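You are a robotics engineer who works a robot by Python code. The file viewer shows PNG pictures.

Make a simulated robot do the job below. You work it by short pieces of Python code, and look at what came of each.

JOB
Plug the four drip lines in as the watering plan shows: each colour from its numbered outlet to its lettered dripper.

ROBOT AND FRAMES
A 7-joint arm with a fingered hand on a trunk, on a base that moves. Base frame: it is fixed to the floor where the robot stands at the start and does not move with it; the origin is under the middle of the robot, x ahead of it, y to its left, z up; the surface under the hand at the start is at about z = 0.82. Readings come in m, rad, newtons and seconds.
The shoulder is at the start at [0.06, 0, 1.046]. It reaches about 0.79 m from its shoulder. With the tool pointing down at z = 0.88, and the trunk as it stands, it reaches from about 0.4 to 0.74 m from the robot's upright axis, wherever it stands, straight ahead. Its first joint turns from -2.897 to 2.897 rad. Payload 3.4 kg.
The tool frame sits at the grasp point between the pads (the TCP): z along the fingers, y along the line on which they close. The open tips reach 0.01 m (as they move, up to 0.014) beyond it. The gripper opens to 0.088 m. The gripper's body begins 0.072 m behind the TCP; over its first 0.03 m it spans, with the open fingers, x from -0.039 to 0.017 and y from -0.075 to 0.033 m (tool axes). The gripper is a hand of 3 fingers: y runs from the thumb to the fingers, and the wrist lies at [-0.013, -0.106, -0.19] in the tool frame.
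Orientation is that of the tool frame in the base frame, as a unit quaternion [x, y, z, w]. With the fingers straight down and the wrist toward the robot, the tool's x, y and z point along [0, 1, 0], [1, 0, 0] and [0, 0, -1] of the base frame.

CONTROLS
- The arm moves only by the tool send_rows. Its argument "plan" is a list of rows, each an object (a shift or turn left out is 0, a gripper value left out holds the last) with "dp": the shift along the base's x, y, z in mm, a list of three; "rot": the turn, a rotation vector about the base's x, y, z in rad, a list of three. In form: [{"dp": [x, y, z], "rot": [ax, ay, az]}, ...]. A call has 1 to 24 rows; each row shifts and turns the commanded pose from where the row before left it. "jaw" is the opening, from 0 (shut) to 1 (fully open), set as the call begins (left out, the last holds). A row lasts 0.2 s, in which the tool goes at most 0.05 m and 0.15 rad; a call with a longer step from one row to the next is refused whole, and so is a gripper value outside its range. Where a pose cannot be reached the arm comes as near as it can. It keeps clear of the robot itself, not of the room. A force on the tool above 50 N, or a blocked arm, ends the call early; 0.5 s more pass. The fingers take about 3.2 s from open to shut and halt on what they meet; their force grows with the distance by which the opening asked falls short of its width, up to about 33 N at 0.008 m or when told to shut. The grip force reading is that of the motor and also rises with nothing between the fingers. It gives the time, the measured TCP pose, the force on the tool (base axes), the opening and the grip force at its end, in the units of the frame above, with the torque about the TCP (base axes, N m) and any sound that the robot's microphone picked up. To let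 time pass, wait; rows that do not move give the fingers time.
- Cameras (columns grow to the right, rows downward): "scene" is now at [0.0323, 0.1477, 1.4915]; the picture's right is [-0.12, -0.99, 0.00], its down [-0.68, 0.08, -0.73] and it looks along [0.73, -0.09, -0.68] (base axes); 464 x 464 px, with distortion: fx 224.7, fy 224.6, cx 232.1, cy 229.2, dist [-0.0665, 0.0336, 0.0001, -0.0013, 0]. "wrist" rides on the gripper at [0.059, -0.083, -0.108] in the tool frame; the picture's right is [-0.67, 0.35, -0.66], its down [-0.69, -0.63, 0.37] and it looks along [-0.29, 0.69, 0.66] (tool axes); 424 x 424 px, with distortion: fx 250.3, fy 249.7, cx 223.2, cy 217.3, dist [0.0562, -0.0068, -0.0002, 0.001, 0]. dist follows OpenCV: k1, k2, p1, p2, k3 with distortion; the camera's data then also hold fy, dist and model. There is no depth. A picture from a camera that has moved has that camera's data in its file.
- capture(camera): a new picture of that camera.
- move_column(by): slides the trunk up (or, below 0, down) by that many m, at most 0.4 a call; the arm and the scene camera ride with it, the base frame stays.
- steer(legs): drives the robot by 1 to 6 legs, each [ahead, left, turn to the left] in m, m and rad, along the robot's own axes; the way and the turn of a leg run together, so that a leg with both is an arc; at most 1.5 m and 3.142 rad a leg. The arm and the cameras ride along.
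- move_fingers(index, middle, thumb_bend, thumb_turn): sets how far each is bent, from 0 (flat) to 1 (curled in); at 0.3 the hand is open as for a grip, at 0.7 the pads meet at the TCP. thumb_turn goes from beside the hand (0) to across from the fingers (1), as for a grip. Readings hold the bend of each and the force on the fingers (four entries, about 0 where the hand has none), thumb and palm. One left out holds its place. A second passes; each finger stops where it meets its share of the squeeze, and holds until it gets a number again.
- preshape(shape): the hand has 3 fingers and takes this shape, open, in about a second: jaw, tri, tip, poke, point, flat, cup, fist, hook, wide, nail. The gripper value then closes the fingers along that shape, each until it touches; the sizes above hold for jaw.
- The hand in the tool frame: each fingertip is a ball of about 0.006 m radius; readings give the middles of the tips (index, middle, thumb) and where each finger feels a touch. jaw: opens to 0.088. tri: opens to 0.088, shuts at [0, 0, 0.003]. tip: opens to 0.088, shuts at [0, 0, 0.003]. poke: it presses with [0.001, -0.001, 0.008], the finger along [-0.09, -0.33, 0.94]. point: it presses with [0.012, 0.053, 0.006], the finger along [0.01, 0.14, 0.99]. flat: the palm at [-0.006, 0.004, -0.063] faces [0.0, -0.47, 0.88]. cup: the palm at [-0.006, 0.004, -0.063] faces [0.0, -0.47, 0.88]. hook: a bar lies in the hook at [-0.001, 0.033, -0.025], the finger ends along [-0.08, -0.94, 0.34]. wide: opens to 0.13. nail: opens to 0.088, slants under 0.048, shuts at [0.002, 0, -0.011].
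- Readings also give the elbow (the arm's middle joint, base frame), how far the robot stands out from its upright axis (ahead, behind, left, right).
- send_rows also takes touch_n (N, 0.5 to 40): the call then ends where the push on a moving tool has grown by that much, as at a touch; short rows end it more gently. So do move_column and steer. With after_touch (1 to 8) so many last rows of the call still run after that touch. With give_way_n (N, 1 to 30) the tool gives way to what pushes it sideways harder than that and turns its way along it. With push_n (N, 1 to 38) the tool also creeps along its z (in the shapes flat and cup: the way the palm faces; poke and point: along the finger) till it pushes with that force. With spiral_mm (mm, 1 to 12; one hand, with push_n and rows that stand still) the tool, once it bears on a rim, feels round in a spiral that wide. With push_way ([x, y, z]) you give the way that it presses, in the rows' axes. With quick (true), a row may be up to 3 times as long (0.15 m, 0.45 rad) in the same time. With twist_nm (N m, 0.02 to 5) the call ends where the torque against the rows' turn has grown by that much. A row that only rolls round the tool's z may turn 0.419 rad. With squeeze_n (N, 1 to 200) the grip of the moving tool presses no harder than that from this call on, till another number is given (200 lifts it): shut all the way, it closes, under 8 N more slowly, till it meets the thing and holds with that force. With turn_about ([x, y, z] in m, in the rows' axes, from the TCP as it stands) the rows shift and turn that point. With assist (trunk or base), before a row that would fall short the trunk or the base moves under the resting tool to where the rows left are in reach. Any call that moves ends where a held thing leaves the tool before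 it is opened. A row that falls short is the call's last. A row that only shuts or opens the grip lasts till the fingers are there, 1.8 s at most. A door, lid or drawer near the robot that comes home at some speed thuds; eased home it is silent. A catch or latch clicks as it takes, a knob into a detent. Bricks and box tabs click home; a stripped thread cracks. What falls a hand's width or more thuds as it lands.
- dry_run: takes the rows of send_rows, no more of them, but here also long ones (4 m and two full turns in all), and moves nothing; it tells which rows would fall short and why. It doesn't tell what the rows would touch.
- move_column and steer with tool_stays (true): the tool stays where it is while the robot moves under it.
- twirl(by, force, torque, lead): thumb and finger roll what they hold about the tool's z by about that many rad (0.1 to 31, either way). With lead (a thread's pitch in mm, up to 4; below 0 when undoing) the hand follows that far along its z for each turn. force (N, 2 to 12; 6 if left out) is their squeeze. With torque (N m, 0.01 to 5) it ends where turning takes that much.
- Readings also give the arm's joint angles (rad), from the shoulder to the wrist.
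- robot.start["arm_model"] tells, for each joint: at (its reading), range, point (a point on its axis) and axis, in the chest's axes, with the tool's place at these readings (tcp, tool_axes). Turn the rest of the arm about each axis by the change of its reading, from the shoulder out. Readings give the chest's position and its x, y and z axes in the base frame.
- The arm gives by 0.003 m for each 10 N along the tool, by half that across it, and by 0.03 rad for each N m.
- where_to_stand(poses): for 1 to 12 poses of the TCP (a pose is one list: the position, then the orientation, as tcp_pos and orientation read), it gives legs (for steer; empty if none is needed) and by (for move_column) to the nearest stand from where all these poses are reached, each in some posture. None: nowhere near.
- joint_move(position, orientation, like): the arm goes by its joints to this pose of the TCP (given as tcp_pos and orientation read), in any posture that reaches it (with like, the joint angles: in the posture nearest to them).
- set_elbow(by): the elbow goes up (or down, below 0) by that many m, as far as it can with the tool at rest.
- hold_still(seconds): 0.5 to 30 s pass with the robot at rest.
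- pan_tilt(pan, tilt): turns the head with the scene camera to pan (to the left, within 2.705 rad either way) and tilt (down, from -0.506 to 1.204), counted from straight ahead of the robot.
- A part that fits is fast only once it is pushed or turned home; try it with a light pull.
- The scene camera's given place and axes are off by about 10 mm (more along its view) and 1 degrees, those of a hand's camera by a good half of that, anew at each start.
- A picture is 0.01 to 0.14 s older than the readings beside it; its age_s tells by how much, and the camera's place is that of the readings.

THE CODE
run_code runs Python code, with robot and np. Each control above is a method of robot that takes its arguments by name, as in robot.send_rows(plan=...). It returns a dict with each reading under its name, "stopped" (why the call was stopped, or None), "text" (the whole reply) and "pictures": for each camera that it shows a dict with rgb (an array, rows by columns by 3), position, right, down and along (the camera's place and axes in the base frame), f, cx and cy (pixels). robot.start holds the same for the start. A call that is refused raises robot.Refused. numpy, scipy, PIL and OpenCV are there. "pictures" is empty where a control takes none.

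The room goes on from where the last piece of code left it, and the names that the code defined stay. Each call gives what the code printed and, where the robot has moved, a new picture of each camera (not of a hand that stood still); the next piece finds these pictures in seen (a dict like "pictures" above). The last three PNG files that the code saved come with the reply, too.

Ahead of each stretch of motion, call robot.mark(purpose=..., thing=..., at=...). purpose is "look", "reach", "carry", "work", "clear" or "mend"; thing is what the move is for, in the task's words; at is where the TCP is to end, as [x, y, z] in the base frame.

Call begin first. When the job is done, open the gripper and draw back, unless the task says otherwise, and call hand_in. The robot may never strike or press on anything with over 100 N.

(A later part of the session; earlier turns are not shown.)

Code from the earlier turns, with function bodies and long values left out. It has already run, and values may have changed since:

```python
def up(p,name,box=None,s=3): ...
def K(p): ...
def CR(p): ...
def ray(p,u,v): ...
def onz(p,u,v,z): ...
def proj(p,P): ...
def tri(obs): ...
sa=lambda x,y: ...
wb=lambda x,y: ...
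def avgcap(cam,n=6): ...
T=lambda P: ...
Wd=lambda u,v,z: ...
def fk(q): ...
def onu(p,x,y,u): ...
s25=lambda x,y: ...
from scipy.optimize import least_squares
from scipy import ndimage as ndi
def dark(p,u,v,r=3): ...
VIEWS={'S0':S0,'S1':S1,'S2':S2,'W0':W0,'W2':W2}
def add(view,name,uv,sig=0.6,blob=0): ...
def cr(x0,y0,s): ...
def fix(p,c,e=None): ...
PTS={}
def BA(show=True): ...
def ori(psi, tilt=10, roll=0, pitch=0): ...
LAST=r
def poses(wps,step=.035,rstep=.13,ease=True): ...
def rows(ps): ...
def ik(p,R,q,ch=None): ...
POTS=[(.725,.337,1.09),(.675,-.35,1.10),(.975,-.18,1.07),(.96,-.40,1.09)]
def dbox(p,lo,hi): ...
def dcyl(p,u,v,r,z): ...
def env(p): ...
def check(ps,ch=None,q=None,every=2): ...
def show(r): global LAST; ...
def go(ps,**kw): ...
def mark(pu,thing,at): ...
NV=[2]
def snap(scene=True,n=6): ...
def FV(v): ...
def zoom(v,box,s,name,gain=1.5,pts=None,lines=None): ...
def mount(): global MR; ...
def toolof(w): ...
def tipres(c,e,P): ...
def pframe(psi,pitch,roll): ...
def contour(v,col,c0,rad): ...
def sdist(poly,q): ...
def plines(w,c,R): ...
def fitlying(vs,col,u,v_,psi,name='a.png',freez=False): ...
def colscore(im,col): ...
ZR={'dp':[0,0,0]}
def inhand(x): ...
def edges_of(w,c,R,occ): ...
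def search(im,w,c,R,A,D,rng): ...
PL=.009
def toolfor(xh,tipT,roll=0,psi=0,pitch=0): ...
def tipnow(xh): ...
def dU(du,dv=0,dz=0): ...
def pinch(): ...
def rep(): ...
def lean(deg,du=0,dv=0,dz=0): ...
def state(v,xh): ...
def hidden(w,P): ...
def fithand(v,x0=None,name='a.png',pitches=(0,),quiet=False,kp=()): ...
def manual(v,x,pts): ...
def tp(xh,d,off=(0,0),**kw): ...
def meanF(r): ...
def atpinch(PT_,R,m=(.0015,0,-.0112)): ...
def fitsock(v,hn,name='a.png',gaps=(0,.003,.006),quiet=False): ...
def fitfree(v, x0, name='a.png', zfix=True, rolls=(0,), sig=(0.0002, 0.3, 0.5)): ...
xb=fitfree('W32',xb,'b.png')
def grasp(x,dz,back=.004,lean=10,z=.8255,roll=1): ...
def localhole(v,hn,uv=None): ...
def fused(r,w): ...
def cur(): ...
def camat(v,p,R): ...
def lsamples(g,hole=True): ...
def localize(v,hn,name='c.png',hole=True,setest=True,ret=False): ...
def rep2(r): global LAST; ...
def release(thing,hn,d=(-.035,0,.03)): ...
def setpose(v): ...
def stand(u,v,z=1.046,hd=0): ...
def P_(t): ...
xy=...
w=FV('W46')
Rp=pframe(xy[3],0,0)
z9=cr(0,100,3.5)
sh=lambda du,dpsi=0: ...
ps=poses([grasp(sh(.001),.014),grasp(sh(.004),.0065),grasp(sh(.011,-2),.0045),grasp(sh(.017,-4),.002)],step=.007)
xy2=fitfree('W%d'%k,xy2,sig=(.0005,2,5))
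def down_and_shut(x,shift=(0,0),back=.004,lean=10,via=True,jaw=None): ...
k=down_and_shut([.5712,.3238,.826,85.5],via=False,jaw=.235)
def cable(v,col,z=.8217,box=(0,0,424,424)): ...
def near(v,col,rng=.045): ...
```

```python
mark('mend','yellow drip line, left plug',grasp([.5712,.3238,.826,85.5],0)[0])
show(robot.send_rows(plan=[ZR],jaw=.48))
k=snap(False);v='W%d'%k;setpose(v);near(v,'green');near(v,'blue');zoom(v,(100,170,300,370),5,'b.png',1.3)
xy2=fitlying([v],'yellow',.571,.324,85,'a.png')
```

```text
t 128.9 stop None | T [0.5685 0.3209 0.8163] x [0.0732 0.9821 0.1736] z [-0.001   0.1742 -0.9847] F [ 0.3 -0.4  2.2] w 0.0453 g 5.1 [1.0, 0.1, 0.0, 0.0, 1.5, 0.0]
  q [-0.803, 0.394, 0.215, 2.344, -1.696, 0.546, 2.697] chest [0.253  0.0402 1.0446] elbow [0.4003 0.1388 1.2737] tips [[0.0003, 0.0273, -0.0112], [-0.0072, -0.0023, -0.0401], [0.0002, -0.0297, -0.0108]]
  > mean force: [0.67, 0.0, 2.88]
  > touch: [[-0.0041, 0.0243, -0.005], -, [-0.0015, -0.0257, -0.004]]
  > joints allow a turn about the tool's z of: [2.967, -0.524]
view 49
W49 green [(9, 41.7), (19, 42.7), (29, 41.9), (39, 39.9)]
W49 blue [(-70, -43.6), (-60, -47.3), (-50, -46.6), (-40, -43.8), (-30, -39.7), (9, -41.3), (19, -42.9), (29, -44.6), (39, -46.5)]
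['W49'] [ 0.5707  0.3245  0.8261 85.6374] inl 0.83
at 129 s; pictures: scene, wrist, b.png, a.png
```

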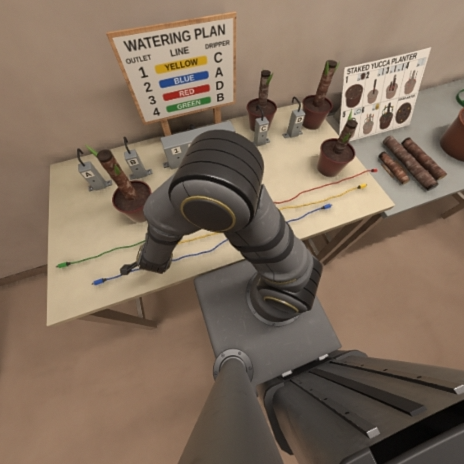

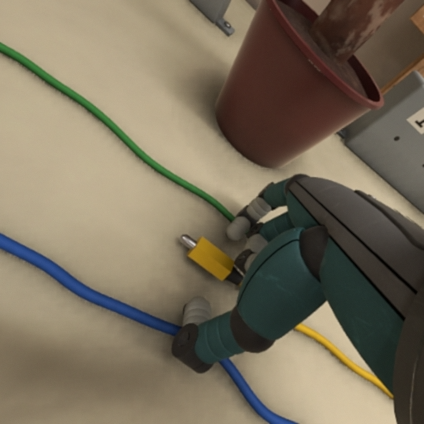

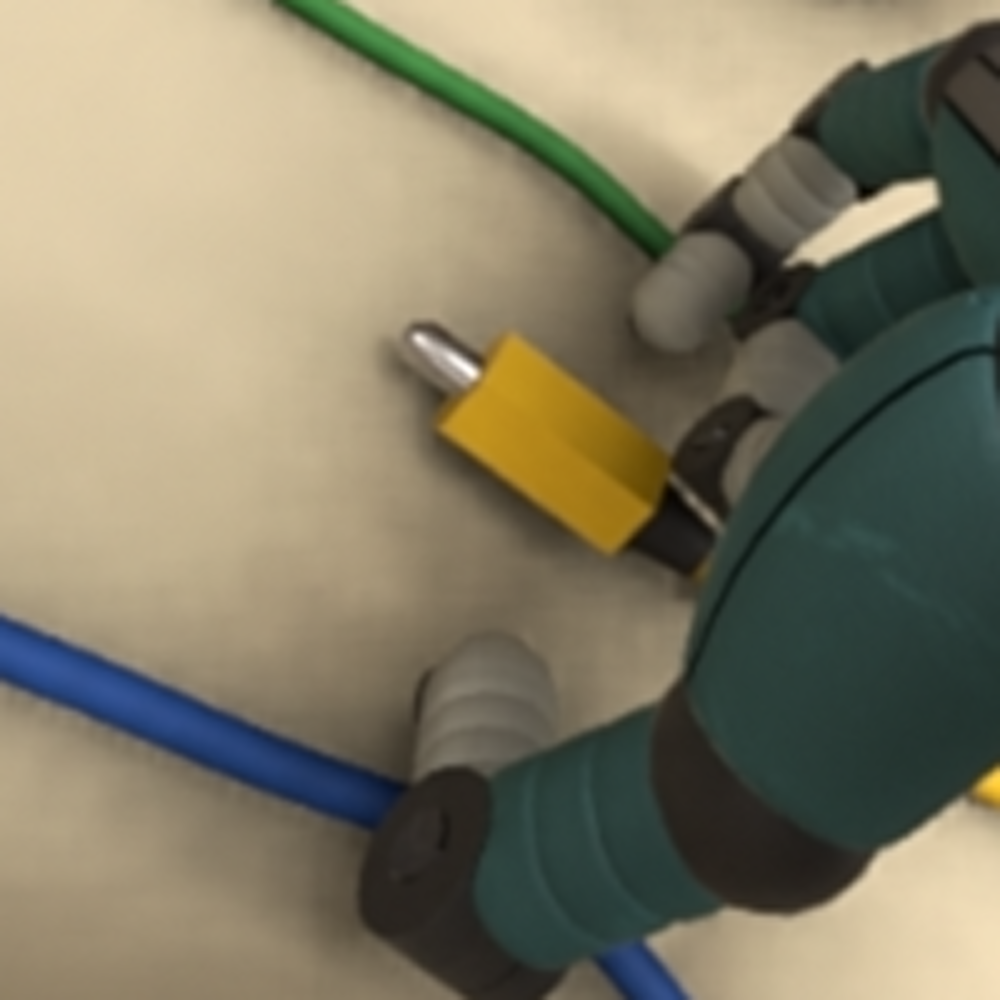

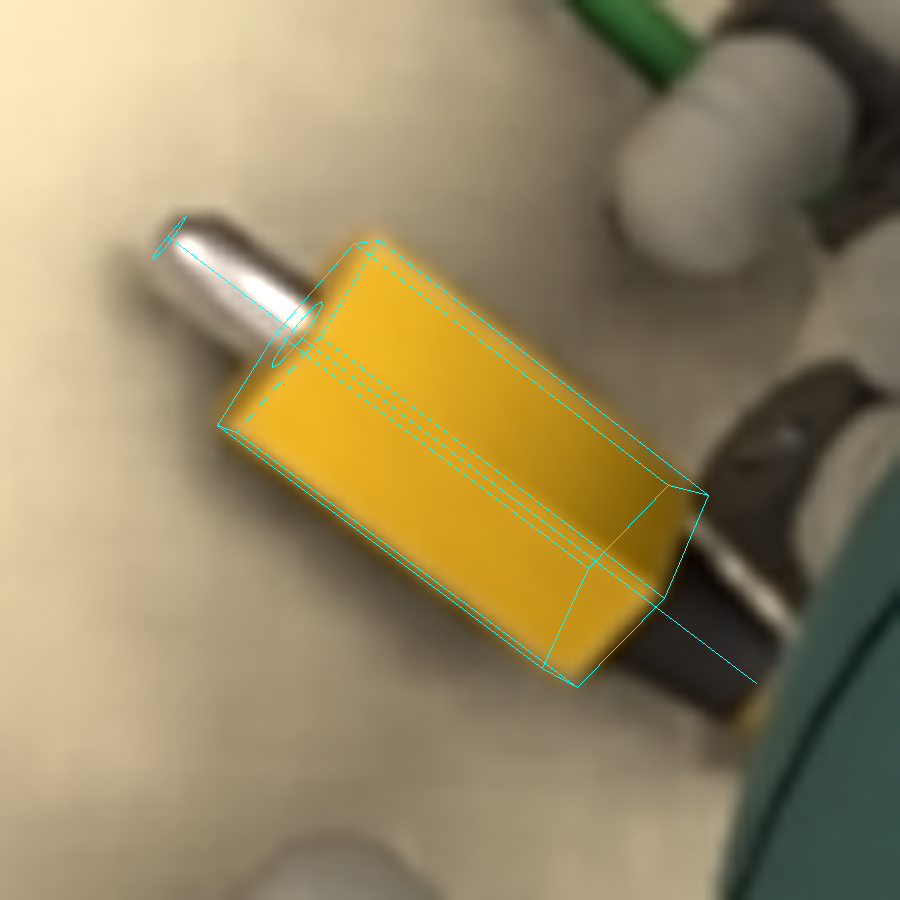

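```python
show(robot.send_rows(plan=[dU(0,0,3)]))
show(robot.send_rows(plan=[ZR],jaw=.23))
k=down_and_shut(xy2,via=False);v='W%d'%k;xh=fithand(v,pitches=(-10,));near(v,'green');near(v,'blue')
```

```text
t 129.6 stop stopped in row 1: the held thing left the tool; the commanded pose is now the measured one | T [0.5684 0.3205 0.8183] x [0.0748 0.9819 0.1738] z [-0.0037  0.1746 -0.9846] F [0.1 0.3 0.3] w 0.041 g 0.0 [0.0, 0.0, 0.1, 0.0, 0.0, 0.1]
  q [-0.801, 0.382, 0.216, 2.349, -1.682, 0.545, 2.684] chest [0.2531 0.0403 1.0446] elbow [0.3959 0.1361 1.2738] tips [[0.0005, 0.0265, -0.0098], [-0.0072, -0.0023, -0.0401], [-0.0003, -0.0283, -0.0115]]
  > joints allow a turn about the tool's z of: [2.967, -0.524]
  > stopped in row 1: the held thing left the tool; the commanded pose is now the measured one
t 131.5 stop None | T [0.5685 0.3205 0.8186] x [0.0748 0.9819 0.1738] z [-0.0037  0.1746 -0.9846] F [0.2 0.7 0.8] w 0.0194 g 0.1 [0.1, 0.1, 0.0, 0.0, 0.0, 0.0]
  q [-0.801, 0.38, 0.216, 2.349, -1.682, 0.545, 2.683] chest [0.2532 0.0404 1.0446] elbow [0.3959 0.1361 1.2738] tips [[0.0015, 0.0152, -0.0097], [-0.0066, -0.0042, -0.0407], [0.0011, -0.0168, -0.0115]]
  > mean force: [-0.05, -0.07, 0.06]
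  > joints allow a turn about the tool's z of: [2.967, -0.524]
t 132.3 stop None | T [0.5676 0.3216 0.8162] x [0.0748 0.9819 0.1738] z [-0.0037  0.1746 -0.9846] F [ 0.3 -1.  -0.3] w 0.0198 g 0.1 [0.0, 0.1, 0.1, 0.0, 0.0, 0.0]
  q [-0.803, 0.396, 0.216, 2.344, -1.698, 0.548, 2.7] chest [0.2531 0.0403 1.0446] elbow [0.3999 0.1391 1.2723] tips [[0.0019, 0.0163, -0.0105], [-0.0068, -0.0037, -0.0403], [0.0018, -0.0165, -0.0114]]
  > joints allow a turn about the tool's z of: [2.967, -0.524]
t 133.2 stop None | T [0.5691 0.322  0.8162] x [0.0748 0.9819 0.1738] z [-0.0037  0.1746 -0.9846] F [-2.   1.6  3.9] w 0.0201 g 0.1 [2.0, 0.0, 0.1, 0.1, 1.2, 0.1]
  q [-0.803, 0.4, 0.215, 2.34, -1.703, 0.55, 2.705] chest [0.2529 0.0402 1.0447] elbow [0.399  0.1436 1.2685] tips [[0.0018, 0.0159, -0.0111], [-0.0068, -0.0037, -0.0403], [0.0016, -0.0173, -0.0119]]
  > mean force: [-0.09, -0.32, 1.87]
  > touch: [[-0.0003, 0.0144, -0.004], -, [-0.0012, -0.0117, -0.0047]]
  > joints allow a turn about the tool's z of: [2.967, -0.524]
pinch z 0.8269823748470154
t 134.9 stop None | T [0.5694 0.322  0.8158] x [0.0748 0.9819 0.1738] z [-0.0037  0.1746 -0.9846] F [-0.6  1.4  4.4] w 0.0107 g 3.8 [4.1, 0.0, 0.0, 0.1, 5.0, 0.0]
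  q [-0.803, 0.401, 0.215, 2.34, -1.705, 0.548, 2.705] chest [0.2529 0.0403 1.0447] elbow [0.399  0.1436 1.2685] tips [[0.0032, 0.0083, -0.011], [-0.0069, -0.0032, -0.0448], [0.0018, -0.0131, -0.0119]]
  > mean force: [-0.31, 0.34, 2.08]
  > touch: [[0.0017, 0.0072, -0.0102], -, [0.0003, -0.0087, -0.009]]
  > joints allow a turn about the tool's z of: [2.967, -0.524]
[0.5685 0.3223 0.8267]
view 50
W50 inhand [  0.0066  -0.0018  -0.0118   1.6351 -10.907   -7.0508] sd [0.0002 0.0003 0.0004 0.5814 0.7204 0.9724] score 1261 mid [ 0.0025 -0.0022 -0.0115] yaw0 3.7
W50 green [(0, 43.1), (9, 44.1), (19, 44.5), (29, 43.3), (39, 41.3)]
W50 blue [(-80, -36.8), (-70, -37.8), (-60, -38.2), (-50, -36.4), (-40, -32.0), (-30, -29.6), (-20, -28.7), (9, -31.8), (19, -34.2), (29, -36.2), (39, -39.0)]
at 135 s; pictures: scene, wrist, a.png
```

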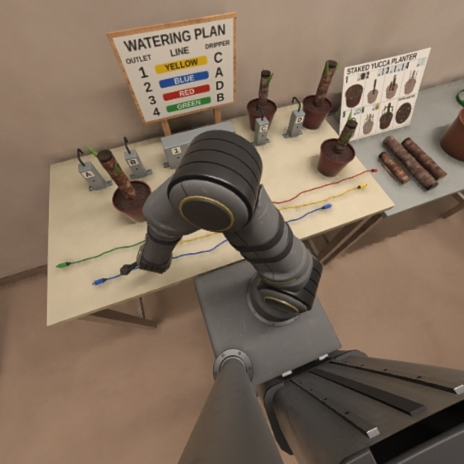

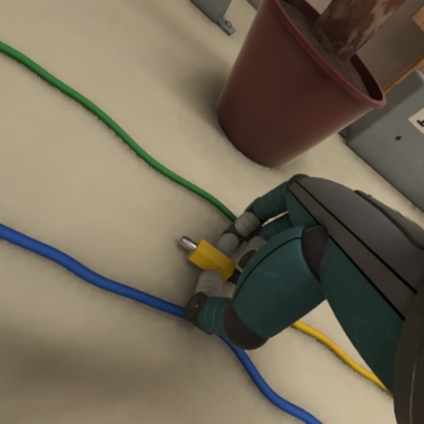

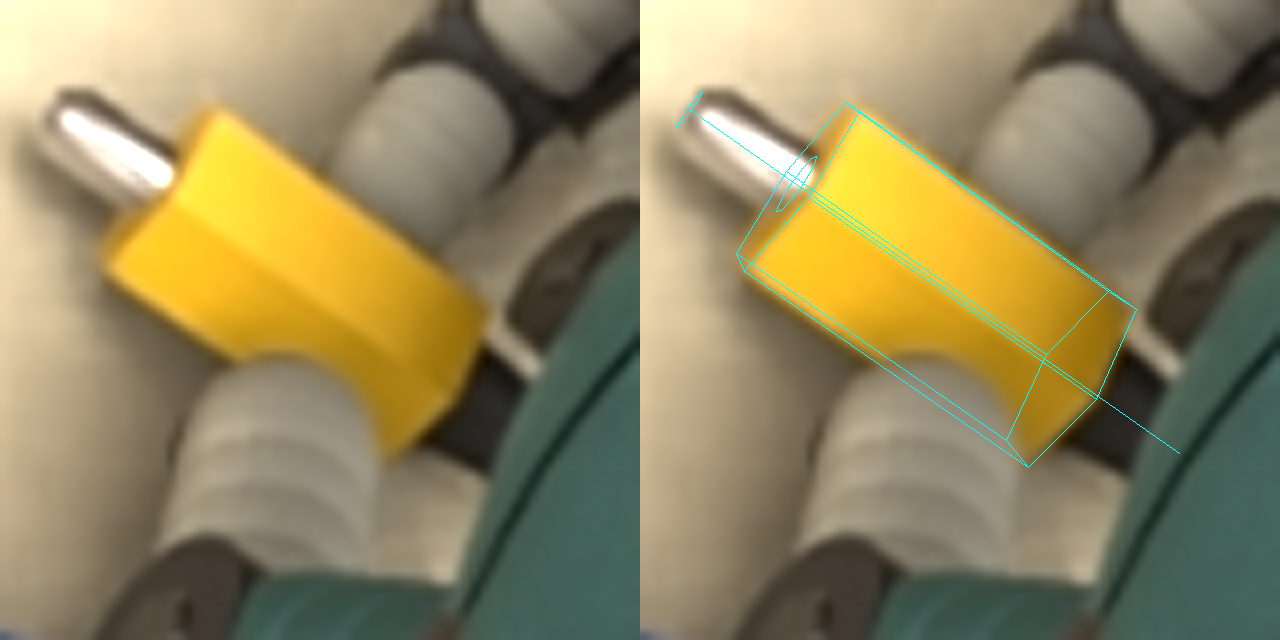

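```python
h=T(PTS['h1'])
mark('carry','yellow drip line, plug to outlet 1',tuple(h+[-.03,0,-.011]))
r=show(robot.send_rows(plan=[ZR,ZR]+[{'dp':[0,0,8]}]*2,jaw=0,squeeze_n=14))
k=snap(False);xh=fithand('W%d'%k,pitches=(-10,),name='b.png')
ROLL=22
ps=poses([((.585,.318,.88),ori(76,10)),((.635,.25,.935),ori(45,10,6)),((.715,.18,.915),ori(10,10,18)),toolfor(xh,h+[-.052,0,.0005],ROLL)],step=.026,rstep=.12);check(ps);print(robot.dry_run(plan=rows(ps))['text'])
check([P_(toolfor(xh,h+[.013,0,0],ROLL))],q=check(ps,every=99))
```

```text
t 136.2 stop None | T [0.5682 0.3222 0.8276] x [0.0748 0.9819 0.1738] z [-0.0037  0.1746 -0.9846] F [ 0.1 -0.3 -0.2] w 0.0072 g 6.5 [5.9, 0.1, 0.1, 0.0, 6.0, 0.1]
  q [-0.798, 0.347, 0.225, 2.349, -1.62, 0.541, 2.62] chest [0.253  0.0403 1.0446] elbow [0.3901 0.1301 1.2774] tips [[0.0036, 0.0086, -0.01], [-0.0067, -0.0026, -0.0493], [0.0026, -0.0136, -0.0106]]
  > touch: [[0.0033, 0.0049, -0.0102], -, [0.0024, -0.0097, -0.0102]]
  > joints allow a turn about the tool's z of: [2.967, -0.524]
view 51
W51 inhand [  0.007   -0.0024  -0.0111   3.5155  -8.8756 -12.9731] sd [0.0002 0.0002 0.0003 0.6207 0.7671 0.6813] score 1162 mid [ 0.0031 -0.0023 -0.0103] yaw0 2.6
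0 [0.572 0.321 0.84 ] [-0.79  0.32  0.23  2.34 -1.52  0.56  2.54] err 0.000 clr 0.064 ('fing', 'pot0')
2 [0.588 0.316 0.886] [-0.76  0.21  0.26  2.26 -1.16  0.69  2.31] err 0.000 clr 0.052 ('fing', 'pot0')
4 [0.608 0.289 0.918] [-0.7   0.15  0.25  2.19 -0.92  0.8   2.19] err 0.000 clr 0.056 ('fing', 'pot0')
6 [0.632 0.254 0.935] [-0.63  0.13  0.2   2.13 -0.77  0.89  2.15] err 0.000 clr 0.073 ('fing', 'pot0')
8 [0.658 0.224 0.932] [-0.55  0.17  0.14  2.07 -0.67  0.91  2.18] err 0.000 clr 0.043 ('cam', 'cane0')
10 [0.688 0.195 0.924] [-0.47  0.24  0.09  1.98 -0.57  0.93  2.2 ] err 0.000 clr 0.034 ('cam', 'cane0')
12 [0.723 0.177 0.911] [-0.41  0.37  0.05  1.82 -0.46  0.96  2.22] err 0.000 clr 0.065 ('cam', 'cane0')
14 [0.765 0.167 0.882] [-0.35  0.56  0.02  1.63 -0.39  0.97  2.23] err 0.000 clr 0.065 ('wr', 'cane0')
16 [0.794 0.165 0.857] [-0.32  0.72  0.02  1.46 -0.35  1.    2.23] err 0.000 clr 0.061 ('cam', 'man')
every row is in reach
fingertips at the last pose, as now bent (base frame): [[0.769, 0.253, 0.866], [0.753, 0.247, 0.904], [0.766, 0.272, 0.875]]
0 [0.572 0.321 0.84 ] [-0.79  0.32  0.23  2.34 -1.52  0.56  2.54] err 0.000 clr 0.064 ('fing', 'pot0')
16 [0.794 0.165 0.857] [-0.32  0.72  0.02  1.46 -0.35  1.    2.23] err 0.000 clr 0.061 ('cam', 'man')
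0 [0.859 0.165 0.856] [-0.28  0.97  0.03  1.01 -0.33  1.17  2.13] err 0.000 clr 0.002 ('fing', 'man')
at 136 s; pictures: scene, wrist, b.png
```

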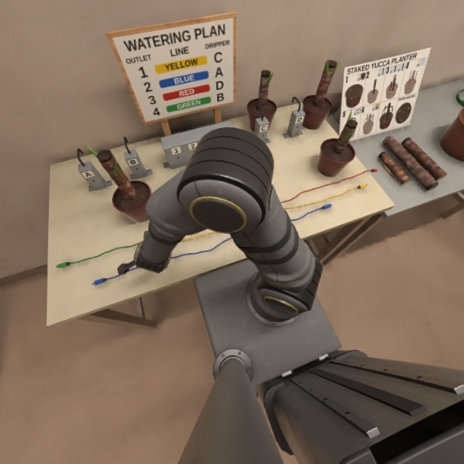

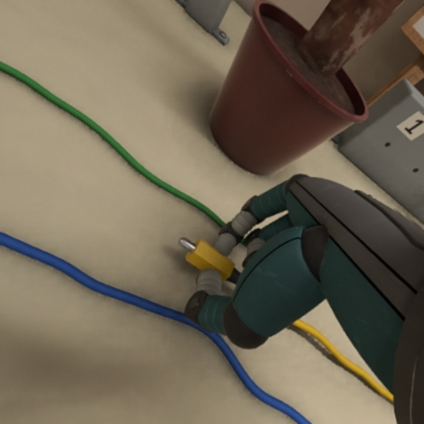

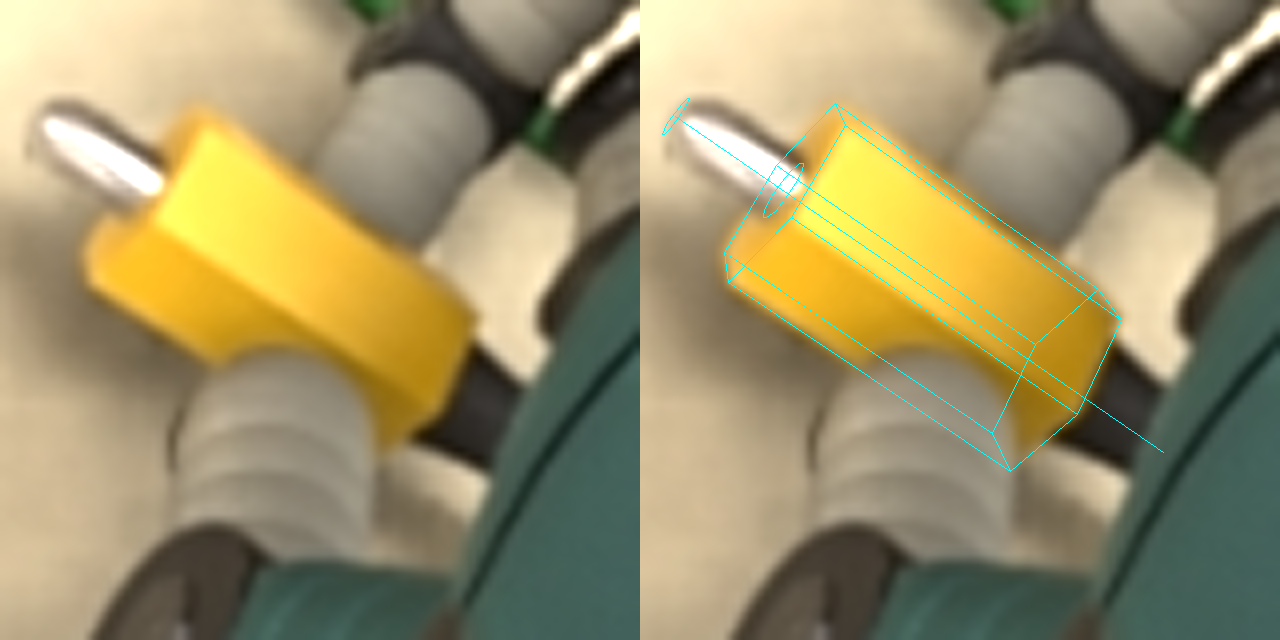

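```python
def front(hn):
    global xh
    k=snap();v='W%d'%k;localize(v,hn);setpose(v);xh=fithand(v,pitches=(-9,));state(v,xh);zoom('S%d'%k,(40,70,440,330),3.2,'b.png',1.2);return v
go(ps);v=front('h1')
```

```text
t 140.3 stop None | T [0.7925 0.1652 0.8589] x [ 0.9862 -0.117   0.1174] z [ 0.1524  0.3615 -0.9198] F [-0.4 -0.1 -0.5] w 0.0073 g 6.1 [6.9, 0.0, 0.0, 0.1, 6.8, 0.0]
  q [-0.319, 0.71, 0.016, 1.463, -0.347, 1.005, 2.231] chest [0.253  0.041  1.0456] elbow [0.5001 0.1015 1.2186] tips [[0.0026, 0.0073, -0.0109], [-0.0067, -0.0026, -0.0493], [0.0026, -0.0136, -0.0106]]
  > touch: [[0.003, 0.0046, -0.0104], -, [0.0016, -0.0089, -0.01]]
  > joints allow a turn about the tool's z of: [1.396, -1.047]
view 52
W52 h1 corr mm [-0.1  0.   0.2] rot [ 0.     -0.0002 -0.    ] rms px 0.07 sd [0.1  0.11 0.29]
W52 inhand [  0.0067  -0.002   -0.0111   3.7372  -6.9196 -16.3215] sd [0.0002 0.0003 0.0004 0.5107 0.7196 0.6288] score 1261 mid [ 0.0026 -0.0029 -0.0107] yaw0 0.0
  tip-hole [-0.0518 -0.0012  0.0025] centre-hole [-0.0728 -0.0009  0.0018] yaw,pitch [-0.7  1.7]
at 141 s; pictures: scene, wrist, c.png, a.png, b.png
```

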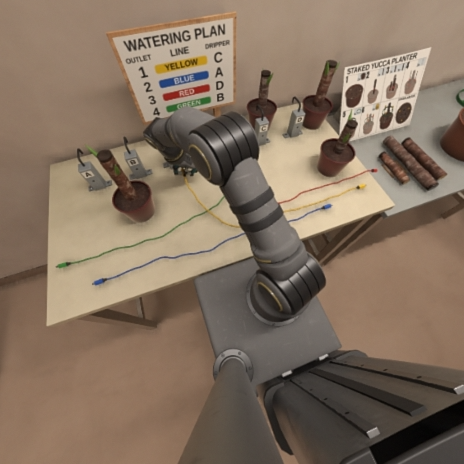

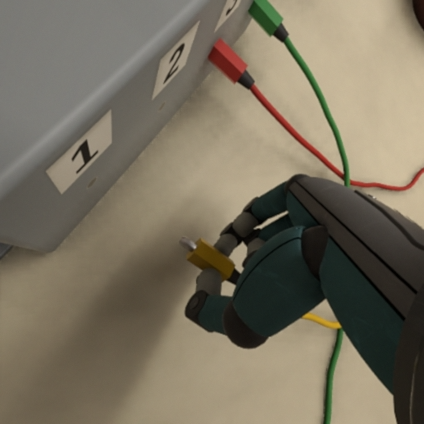

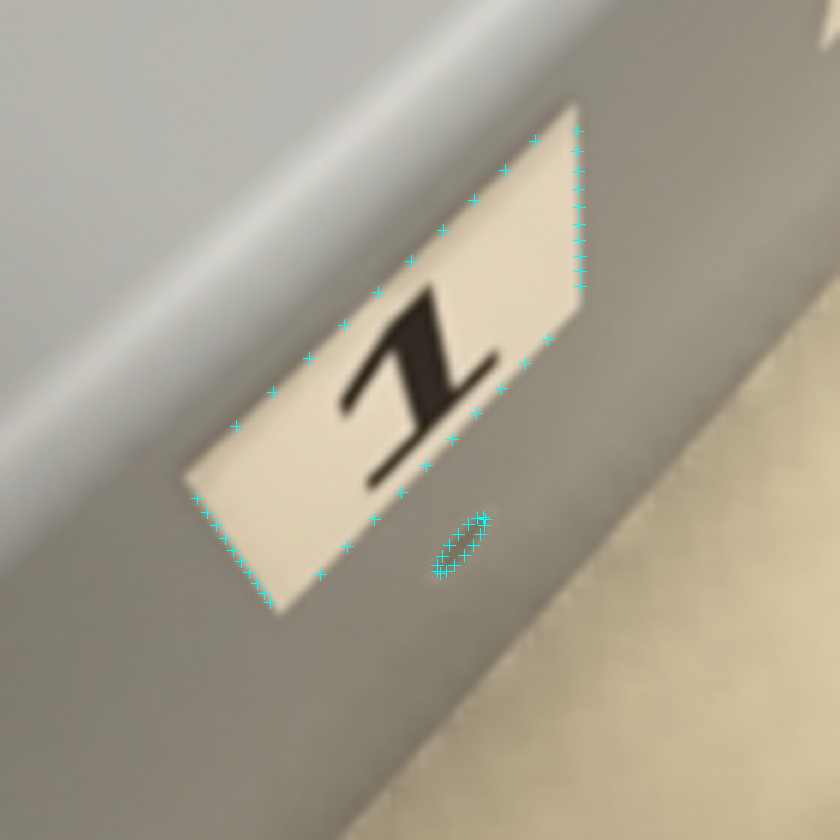

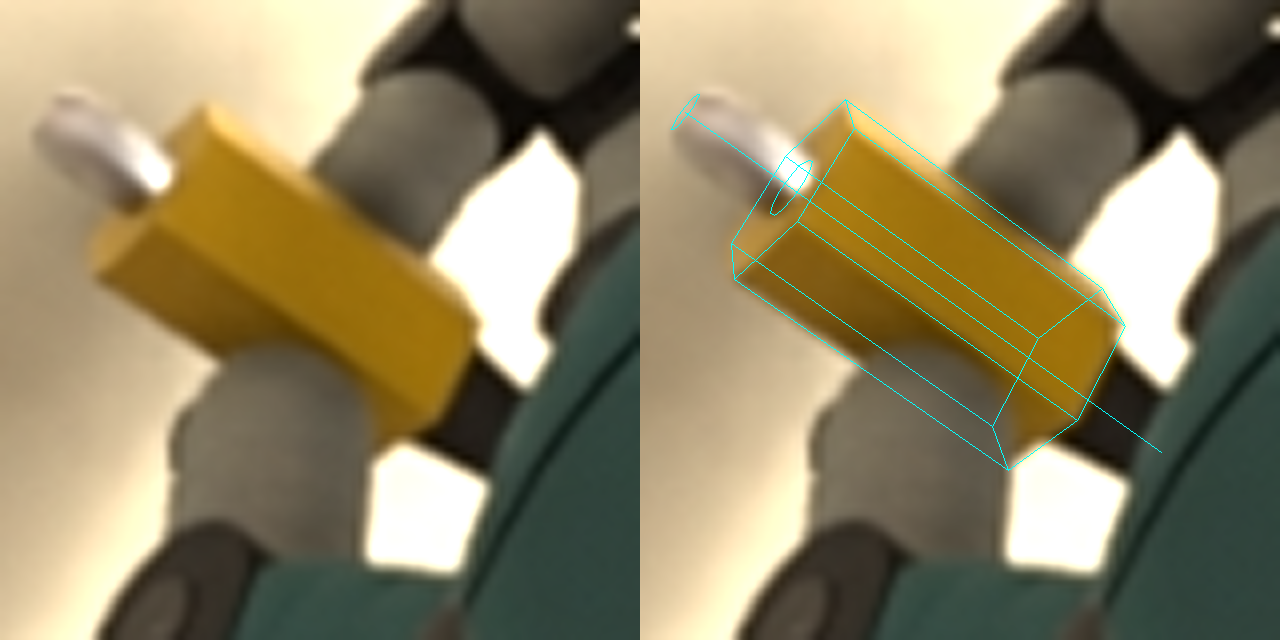

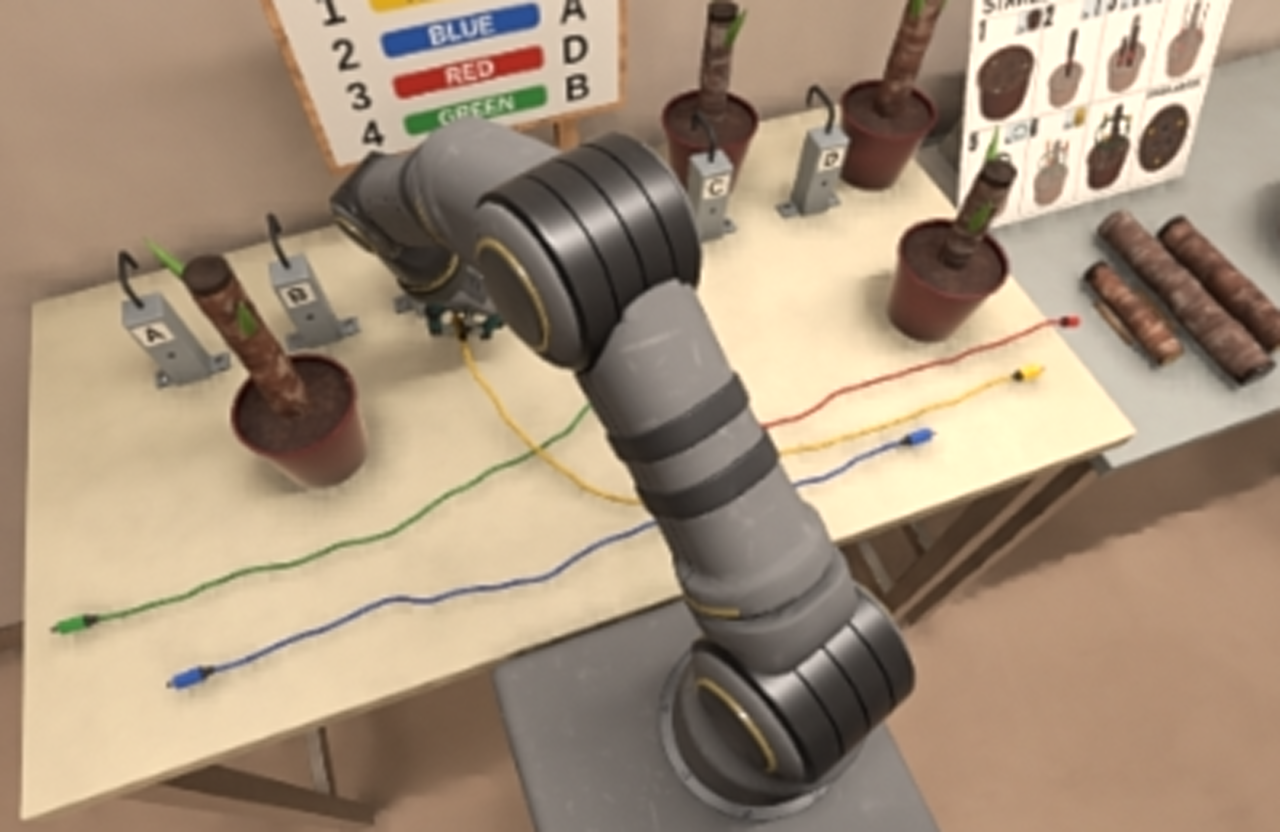

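```python
def approach(roll,d0=None):
    d0=d0 or tipnow(xh)[0][0]-h[0]
    ds=[d for d in(-46,-35,-24,-14,-7,-3.5,-2) if d/1000>d0+.003]
    return rep2(robot.send_rows(plan=rows([tp(xh,d/1000,roll=roll) for d in ds])))
def press(roll,d):
    ts=np.array([np.cos(np.radians(roll)),np.sin(np.radians(roll))])
    c=-np.clip(d[1:]*1000,-1.5,1.5)*.5
    d,F,M=rep2(robot.send_rows(plan=[dU(1.2,*c),dU(1.5),dU(1.5)]+[ZR]*2))
    if F[0]<-4.2 or np.hypot(*F[1:])>2.5: print('resistance at the mouth');return False
    ff=ts*2.0+[0,-1.0]
    r=robot.send_rows(plan=[dU(1.6,*(ff/4))]*4+[ZR]*2);d,F,M=rep2(r)
    for i in range(4):
        if 'snap' in r['text']:return True
        if F[0]<-15.5 or r['stopped']:return False
        c=np.clip(np.array([-M[2],M[1]])/.035*.6,-1.5,1.5)+ts*.3;du=3.4 if np.hypot(*M[1:])<.06 else 1.5
        r=robot.send_rows(plan=[dU(du/3,*(c/3))]*3+[ZR]*2);d,F,M=rep2(r)
    return 'snap' in r['text']
mark('work','yellow drip line, plug into outlet 1',toolfor(xh,h+[PL,0,0],ROLL)[0])
d,F,M=approach(ROLL)
if abs(d[1:]).max()<.002: ok=press(ROLL,d);print(ok)
```

```text
t 142.2 tip [-2.1  1.1  0.9] pinch [-26.9   2.8   0.2] F [-0.4  0.2  0. ] M [-0.013  0.036 -0.016] ff [6.3, 0.0, 0.1, 0.0, 6.2, 0.1] tips [0.003, 0.0076, -0.0104] [0.0026, -0.0136, -0.0106] ['touch: [[0.0018, 0.005, -0.0105], -, [0.0022, -0.0091, -0.0097]]']
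t 144.0 tip [ 2.8 -0.   0. ] pinch [-23.6   0.5  -0.2] F [-2.4 -0.1 -0.2] M [-0.006 -0.007  0.011] ff [11.0, 0.0, 0.0, 0.0, 10.8, 0.0] tips [0.0025, 0.008, -0.0111] [0.0003, -0.0121, -0.0121] ['touch: [[0.0034, 0.0048, -0.0124], -, [0.0017, -0.0078, -0.0114]]']
t 145.3 tip [ 5.7  1.9 -1.1] pinch [-20.7   2.5  -1.2] F [-7.8 -1.8 -0.8] M [ 0.021 -0.016  0.003] ff [12.6, 0.0, 0.0, 0.1, 10.6, 0.0] tips [0.0025, 0.008, -0.0111] [0.0003, -0.0121, -0.0121] ['touch: [[0.0031, 0.005, -0.0112], -, [0.0015, -0.0086, -0.0119]]']
t 146.4 tip [ 8.5  1.8 -0.3] pinch [-18.3   3.3  -1.2] F [-11.5  -1.6  -0.8] M [0.017 0.036 0.02 ] ff [12.5, 0.0, 0.0, 0.0, 11.1, 0.1] tips [0.0029, 0.0073, -0.0095] [-0.0014, -0.0124, -0.0119] ['touch: [[0.0016, 0.0052, -0.011], -, [0.0006, -0.0076, -0.0106]]']
t 147.6 tip [11.9  2.3 -0.4] pinch [-13.9   3.5  -1.4] F [-10.2  -0.7  -0.3] M [0.018 0.025 0.019] ff [12.9, 0.0, 0.0, 0.1, 11.8, 0.0] tips [0.0029, 0.0073, -0.0095] [0.0007, -0.012, -0.0115] ['touch: [[0.003, 0.0048, -0.0105], -, [0.0012, -0.0079, -0.0106]]', 'heard: snap']
True
at 148 s; pictures: scene, wrist
```

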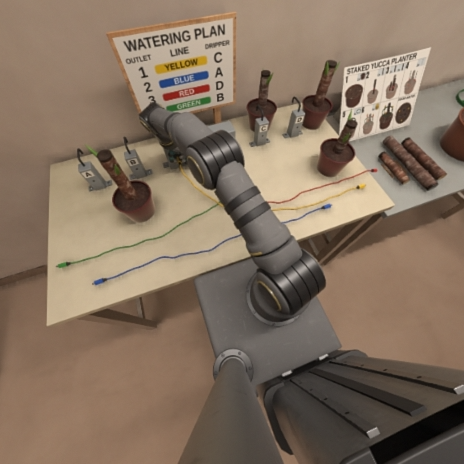

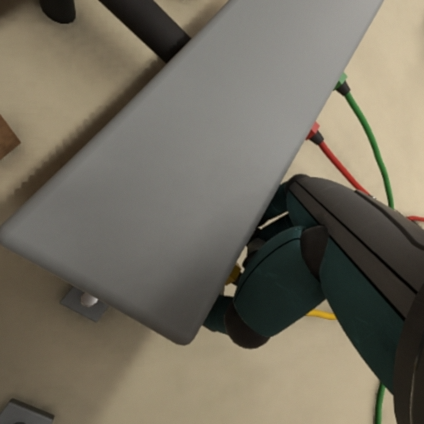

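```python
def pull(roll):
    F=meanF(LAST);b=min(9.5,(-F[0]+2.6)/1.75)
    d,F,M=rep2(robot.send_rows(plan=[dU(-b/3,F[1]/2/3,0)]*3+[ZR]*3));return F
F=pull(ROLL)
xs=release('yellow drip line, plug in outlet 1','h1',(-.035,-.012,.03))
zoom('S%d'%NV[0],(40,70,440,330),3.2,'b.png',1.2)
wp=[((.74,.04,.925),ori(-25,10,8)),((.58,-.17,.91),ori(-72,10,1)),grasp(xb,.035,back=.012)]
ps=poses(wp);check(ps);print(robot.dry_run(plan=rows(ps))['text'])
```

```text
t 149.1 tip [ 9.8  1.8 -0.1] pinch [-15.2   2.8  -0.3] F [2.2 0.5 1. ] M [ 0.024  0.021 -0.02 ] ff [10.3, 0.0, 0.1, 0.1, 11.6, 0.0] tips [0.0024, 0.0078, -0.0114] [0.0031, -0.0132, -0.0111] ['touch: [[0.0033, 0.0045, -0.0109], -, [0.0037, -0.0084, -0.0113]]']
t 150.7 stop None | T [0.8544 0.1674 0.8571] x [ 0.9893 -0.1112  0.0945] z [ 0.1296  0.3722 -0.919 ] F [-0.4  0.9 -0.4] w 0.0251 g 0.1 [0.0, 0.0, 0.0, 0.1, 0.1, 0.1]
  q [-0.281, 0.976, 0.023, 1.004, -0.309, 1.194, 2.107] chest [0.2536 0.0412 1.0451] elbow [0.5398 0.1082 1.1633] tips [[0.0002, 0.0189, -0.0098], [-0.0062, -0.0047, -0.04], [0.0019, -0.0199, -0.0113]]
  > joints allow a turn about the tool's z of: [0.349, -3.491]
t 152.0 stop None | T [0.8187 0.1568 0.8884] x [ 0.9905 -0.0991  0.0948] z [ 0.1253  0.3732 -0.9192] F [-1.  -0.4  0.2] w 0.0251 g 0.0 [0.1, 0.0, 0.0, 0.0, 0.1, 0.0]
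  q [-0.279, 0.761, 0.016, 1.278, -0.309, 1.134, 2.114] chest [0.2535 0.0413 1.0451] elbow [0.5091 0.0996 1.21  ] tips [[0.0002, 0.0189, -0.0098], [-0.0062, -0.0047, -0.04], [0.0019, -0.0199, -0.0113]]
  > joints allow a turn about the tool's z of: [0.873, -4.014]
view 53
W53 h1 corr mm [ 0.2 -0.2  0.3] rot [ 0.     -0.0002 -0.0008] rms px 0.58 sd [0.1  0.15 0.62]
W53 h1 gap,dv,dz mm [0.4 0.4 1.5] yaw pitch roll [-1.6  3.6  0.6] score 1402
0 [0.812 0.143 0.893] [-0.29  0.72 -0.01  1.33 -0.32  1.14  2.15] err 0.000 clr 0.049 ('fing', 'man')
2 [0.777 0.092 0.915] [-0.32  0.57 -0.09  1.52 -0.38  1.19  2.31] err 0.000 clr 0.090 ('thumb', 'man')
4 [0.739 0.039 0.925] [-0.34  0.47 -0.17  1.68 -0.45  1.23  2.47] err 0.000 clr 0.125 ('thumb', 'man')
6 [ 0.7   -0.013  0.924] [-0.29  0.4  -0.23  1.8  -0.43  1.25  2.55] err 0.000 clr 0.142 ('cam', 'man')
8 [ 0.659 -0.065  0.921] [-0.23  0.35 -0.3   1.9  -0.41  1.25  2.6 ] err 0.000 clr 0.160 ('cam', 'man')
10 [ 0.619 -0.117  0.917] [-0.15  0.34 -0.38  1.96 -0.4   1.25  2.64] err 0.000 clr 0.174 ('cam', 'C')
12 [ 0.58  -0.169  0.91 ] [-0.04  0.38 -0.46  1.95 -0.37  1.25  2.65] err 0.000 clr 0.139 ('cam', 'cane1')
14 [ 0.548 -0.218  0.881] [ 0.1   0.5  -0.52  1.91 -0.3   1.19  2.64] err 0.000 clr 0.078 ('cam', 'cane1')
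16 [ 0.528 -0.25   0.849] [ 0.21  0.64 -0.53  1.85 -0.23  1.14  2.63] err 0.000 clr 0.046 ('cam', 'pot1')
every row is in reach
fingertips at the last pose, as now bent (base frame): [[0.534, -0.182, 0.858], [0.554, -0.166, 0.887], [0.571, -0.178, 0.861]]
at 152 s; pictures: scene, wrist, c.png, b.png
```

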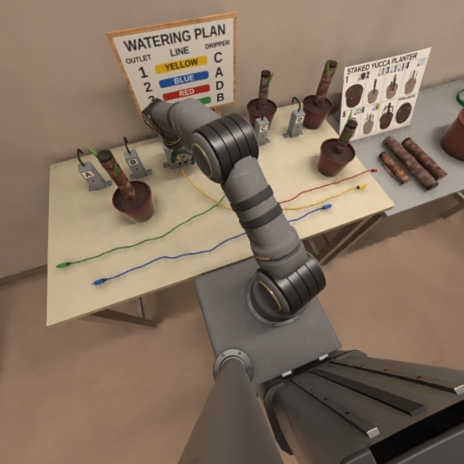

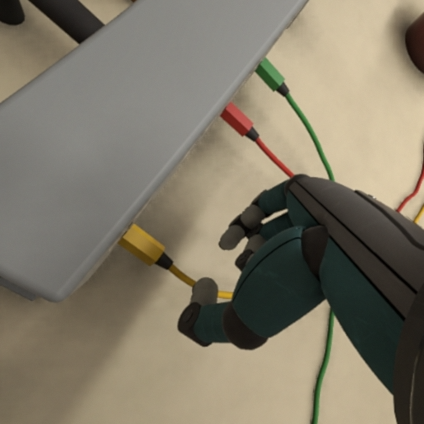

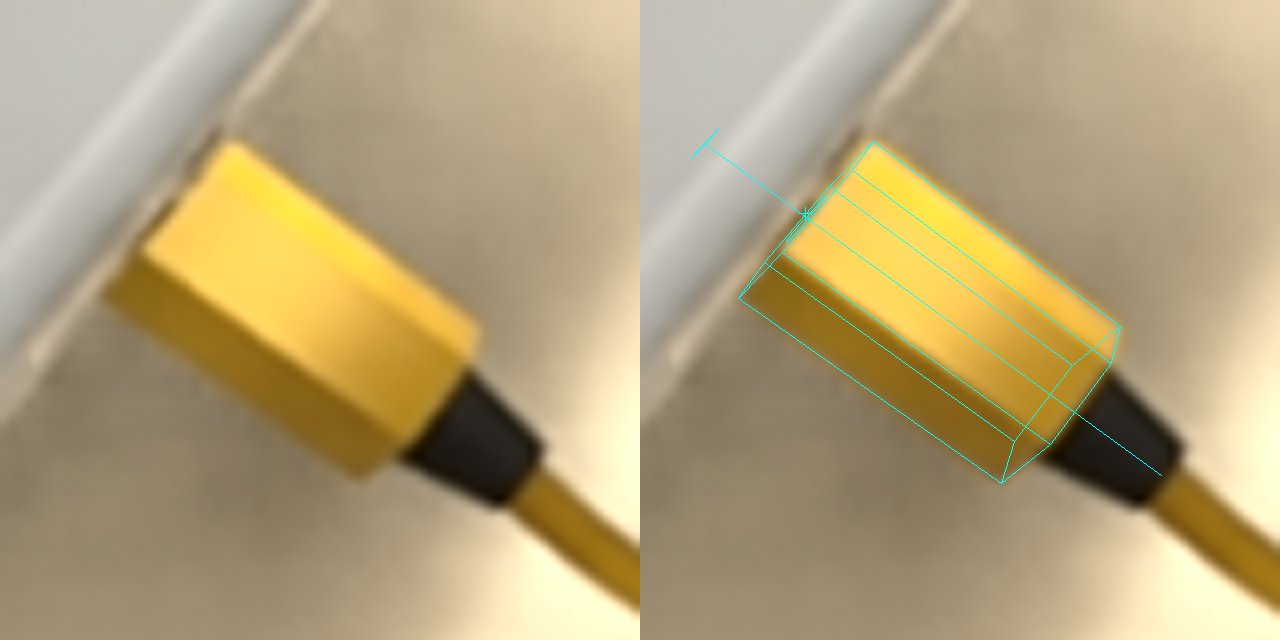

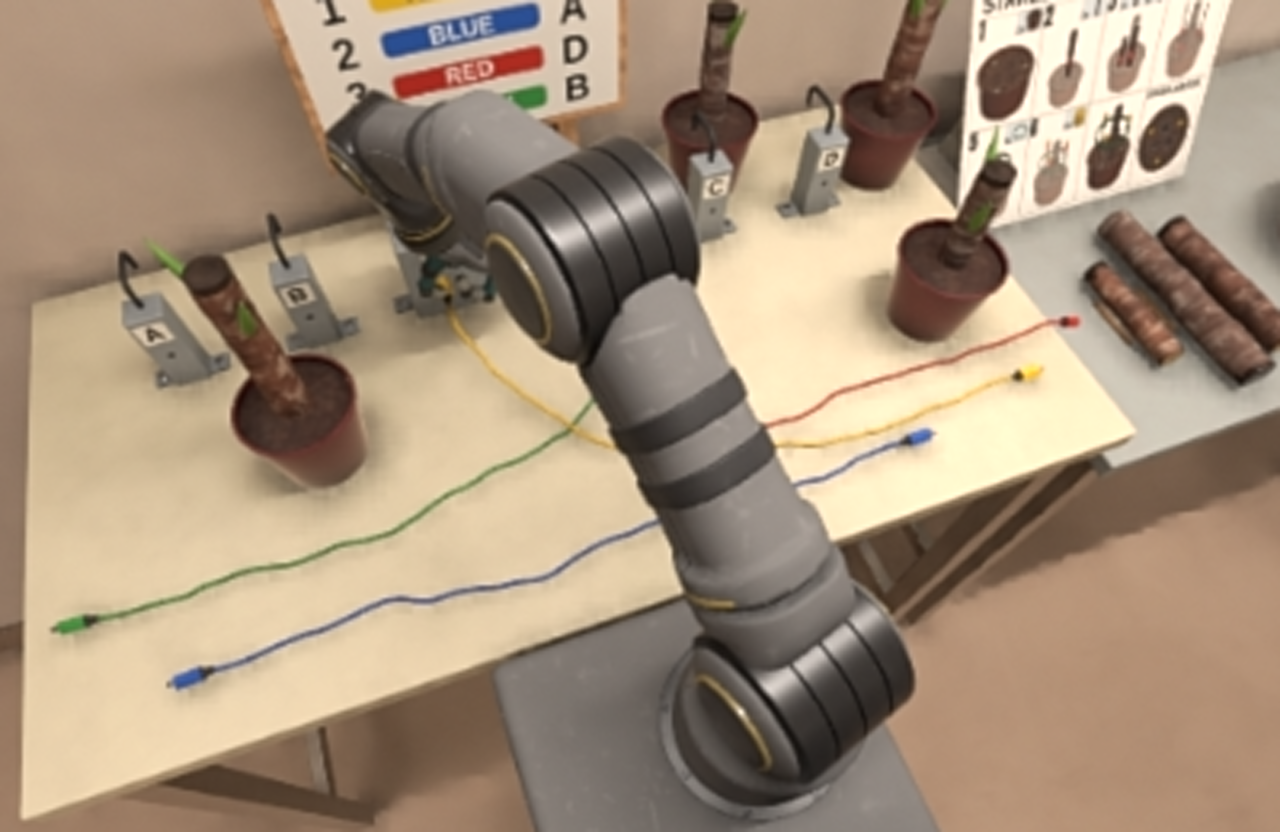

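```python
s=FV('S53');zs=cr(40,70,3.2);g=T(onz(s,*zs(72,625),.826));b_=T(onz(s,*zs(187,679),.826));print(g,b_)
rim=[('W2',wb(158,700)),('W2',wb(130,625)),('W2',wb(68,578)),('W2',wb(125,785)),('W2',wb(50,838)),('W3',wb(915,1101)),('W3',wb(987,1010)),('W3',wb(965,1075)),('W3',wb(850,1075)),('W0',wb(131,160)),('W0',wb(90,210)),('W0',wb(90,85)),('W47',(385,103)),('W47',(376,112)),('W50',(386,99)),('W46',(350,131)),('W46',(249,29))]
def res(x):
    return [np.hypot(*(T(onz(FV(v),*uv,x[2]))[:2]-x[:2]))-x[3] for v,uv in rim]
s_=least_squares(res,[.73,.335,.91,.057],loss='soft_l1',f_scale=.002);print(s_.x,np.round(s_.fun,4))
xg=[g[0],g[1],.826,90]
wp=[((.70,.17,.93),ori(22,10,12)),((.625,.28,.935),ori(52,10,3)),((.612,.46,.92),ori(80,10,1)),grasp(xg,.035,back=.012)]
ps=poses(wp);check(ps);print(robot.dry_run(plan=rows(ps))['text'])
```

```text
[0.6139 0.5956 0.826 ] [0.5239 0.4942 0.826 ]
[0.7279 0.3344 0.9091 0.0609] [-0.0004  0.0002  0.0001  0.0003 -0.0003 -0.001  -0.0007 -0.0014  0.0005 -0.0003 -0.0001 -0.      0.0015  0.0019  0.0006 -0.0002 -0.0002]
0 [0.805 0.155 0.894] [-0.3   0.68  0.01  1.39 -0.34  1.09  2.11] err 0.000 clr 0.053 ('fing', 'man')
2 [0.742 0.161 0.919] [-0.39  0.4   0.01  1.76 -0.47  0.98  2.1 ] err 0.000 clr 0.078 ('wr', 'cane0')
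4 [0.689 0.175 0.931] [-0.48  0.2   0.04  2.03 -0.62  0.9   2.12] err 0.000 clr 0.047 ('cam', 'cane0')
6 [0.647 0.222 0.934] [-0.6   0.12  0.13  2.14 -0.74  0.89  2.17] err 0.000 clr 0.063 ('cam', 'cane0')
8 [0.625 0.283 0.935] [-0.7   0.16  0.21  2.11 -0.84  0.91  2.18] err 0.000 clr 0.060 ('fing', 'pot0')
10 [0.617 0.35  0.932] [-0.77  0.28  0.27  1.97 -0.9   0.9   2.13] err 0.000 clr 0.046 ('fing', 'pot0')
12 [0.613 0.418 0.926] [-0.83  0.44  0.3   1.78 -0.97  0.9   2.06] err 0.000 clr 0.060 ('fing', 'pot0')
14 [0.612 0.485 0.914] [-0.89  0.63  0.33  1.54 -1.01  0.91  1.96] err 0.000 clr 0.099 ('fing', 'pot0')
16 [0.613 0.544 0.881] [-0.97  0.87  0.33  1.26 -1.05  0.93  1.88] err 0.000 clr 0.147 ('fing', 'pot0')
18 [0.614 0.584 0.849] [-1.02  1.07  0.34  0.99 -1.06  0.94  1.79] err 0.000 clr 0.172 ('palm', 'pot0')
every row is in reach
fingertips at the last pose, as now bent (base frame): [[0.552, 0.658, 0.858], [0.531, 0.643, 0.887], [0.514, 0.654, 0.861]]
at 152 s; pictures: scene, wrist
```

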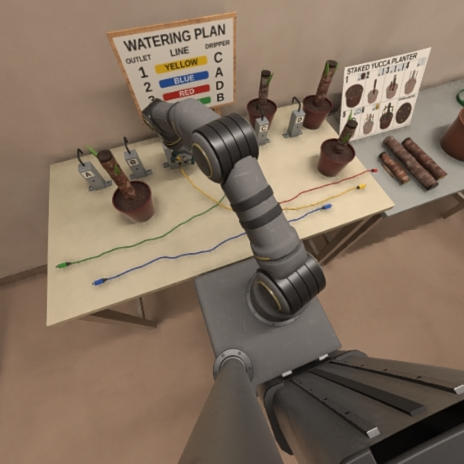

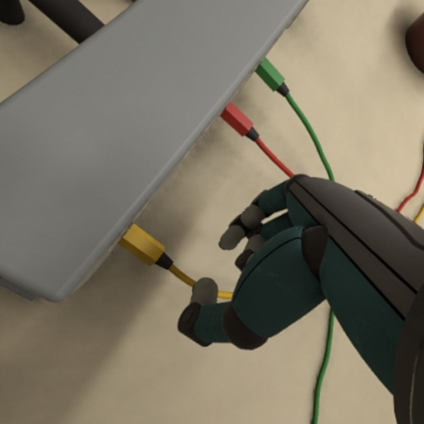

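```python
POTS[0]=(.729,.3345,1.08)
mark('reach','green drip line, left plug',grasp(xg,0)[0])
go(ps,jaw=.25);k=snap();v='W%d'%k;setpose(v)
xg=fitlying([v],'green',xg[0],xg[1],xg[3],None);xg=fitfree(v,xg)
```

```text
t 156.6 stop None | T [0.6094 0.585  0.8469] x [0.0048 0.9856 0.1691] z [-0.0159  0.1691 -0.9855] F [0.3 0.5 0.1] w 0.022 g 0.0 [0.1, 0.0, 0.0, 0.0, 0.0, 0.0]
  q [-1.023, 1.079, 0.346, 0.99, -1.072, 0.946, 1.794] chest [0.2519 0.0426 1.0459] elbow [0.4307 0.254  1.1419] tips [[0.0017, 0.017, -0.0105], [-0.0069, -0.004, -0.0398], [0.0017, -0.0186, -0.0112]]
  > joints allow a turn about the tool's z of: [0.349, -2.094]
view 54
['W54'] [ 0.615   0.5939  0.8261 85.4578] inl 0.78
W54 [ 0.6151  0.5941  0.8261 86.5962 -0.0225  0.0935] score 895
at 157 s; pictures: scene, wrist, a.png
```

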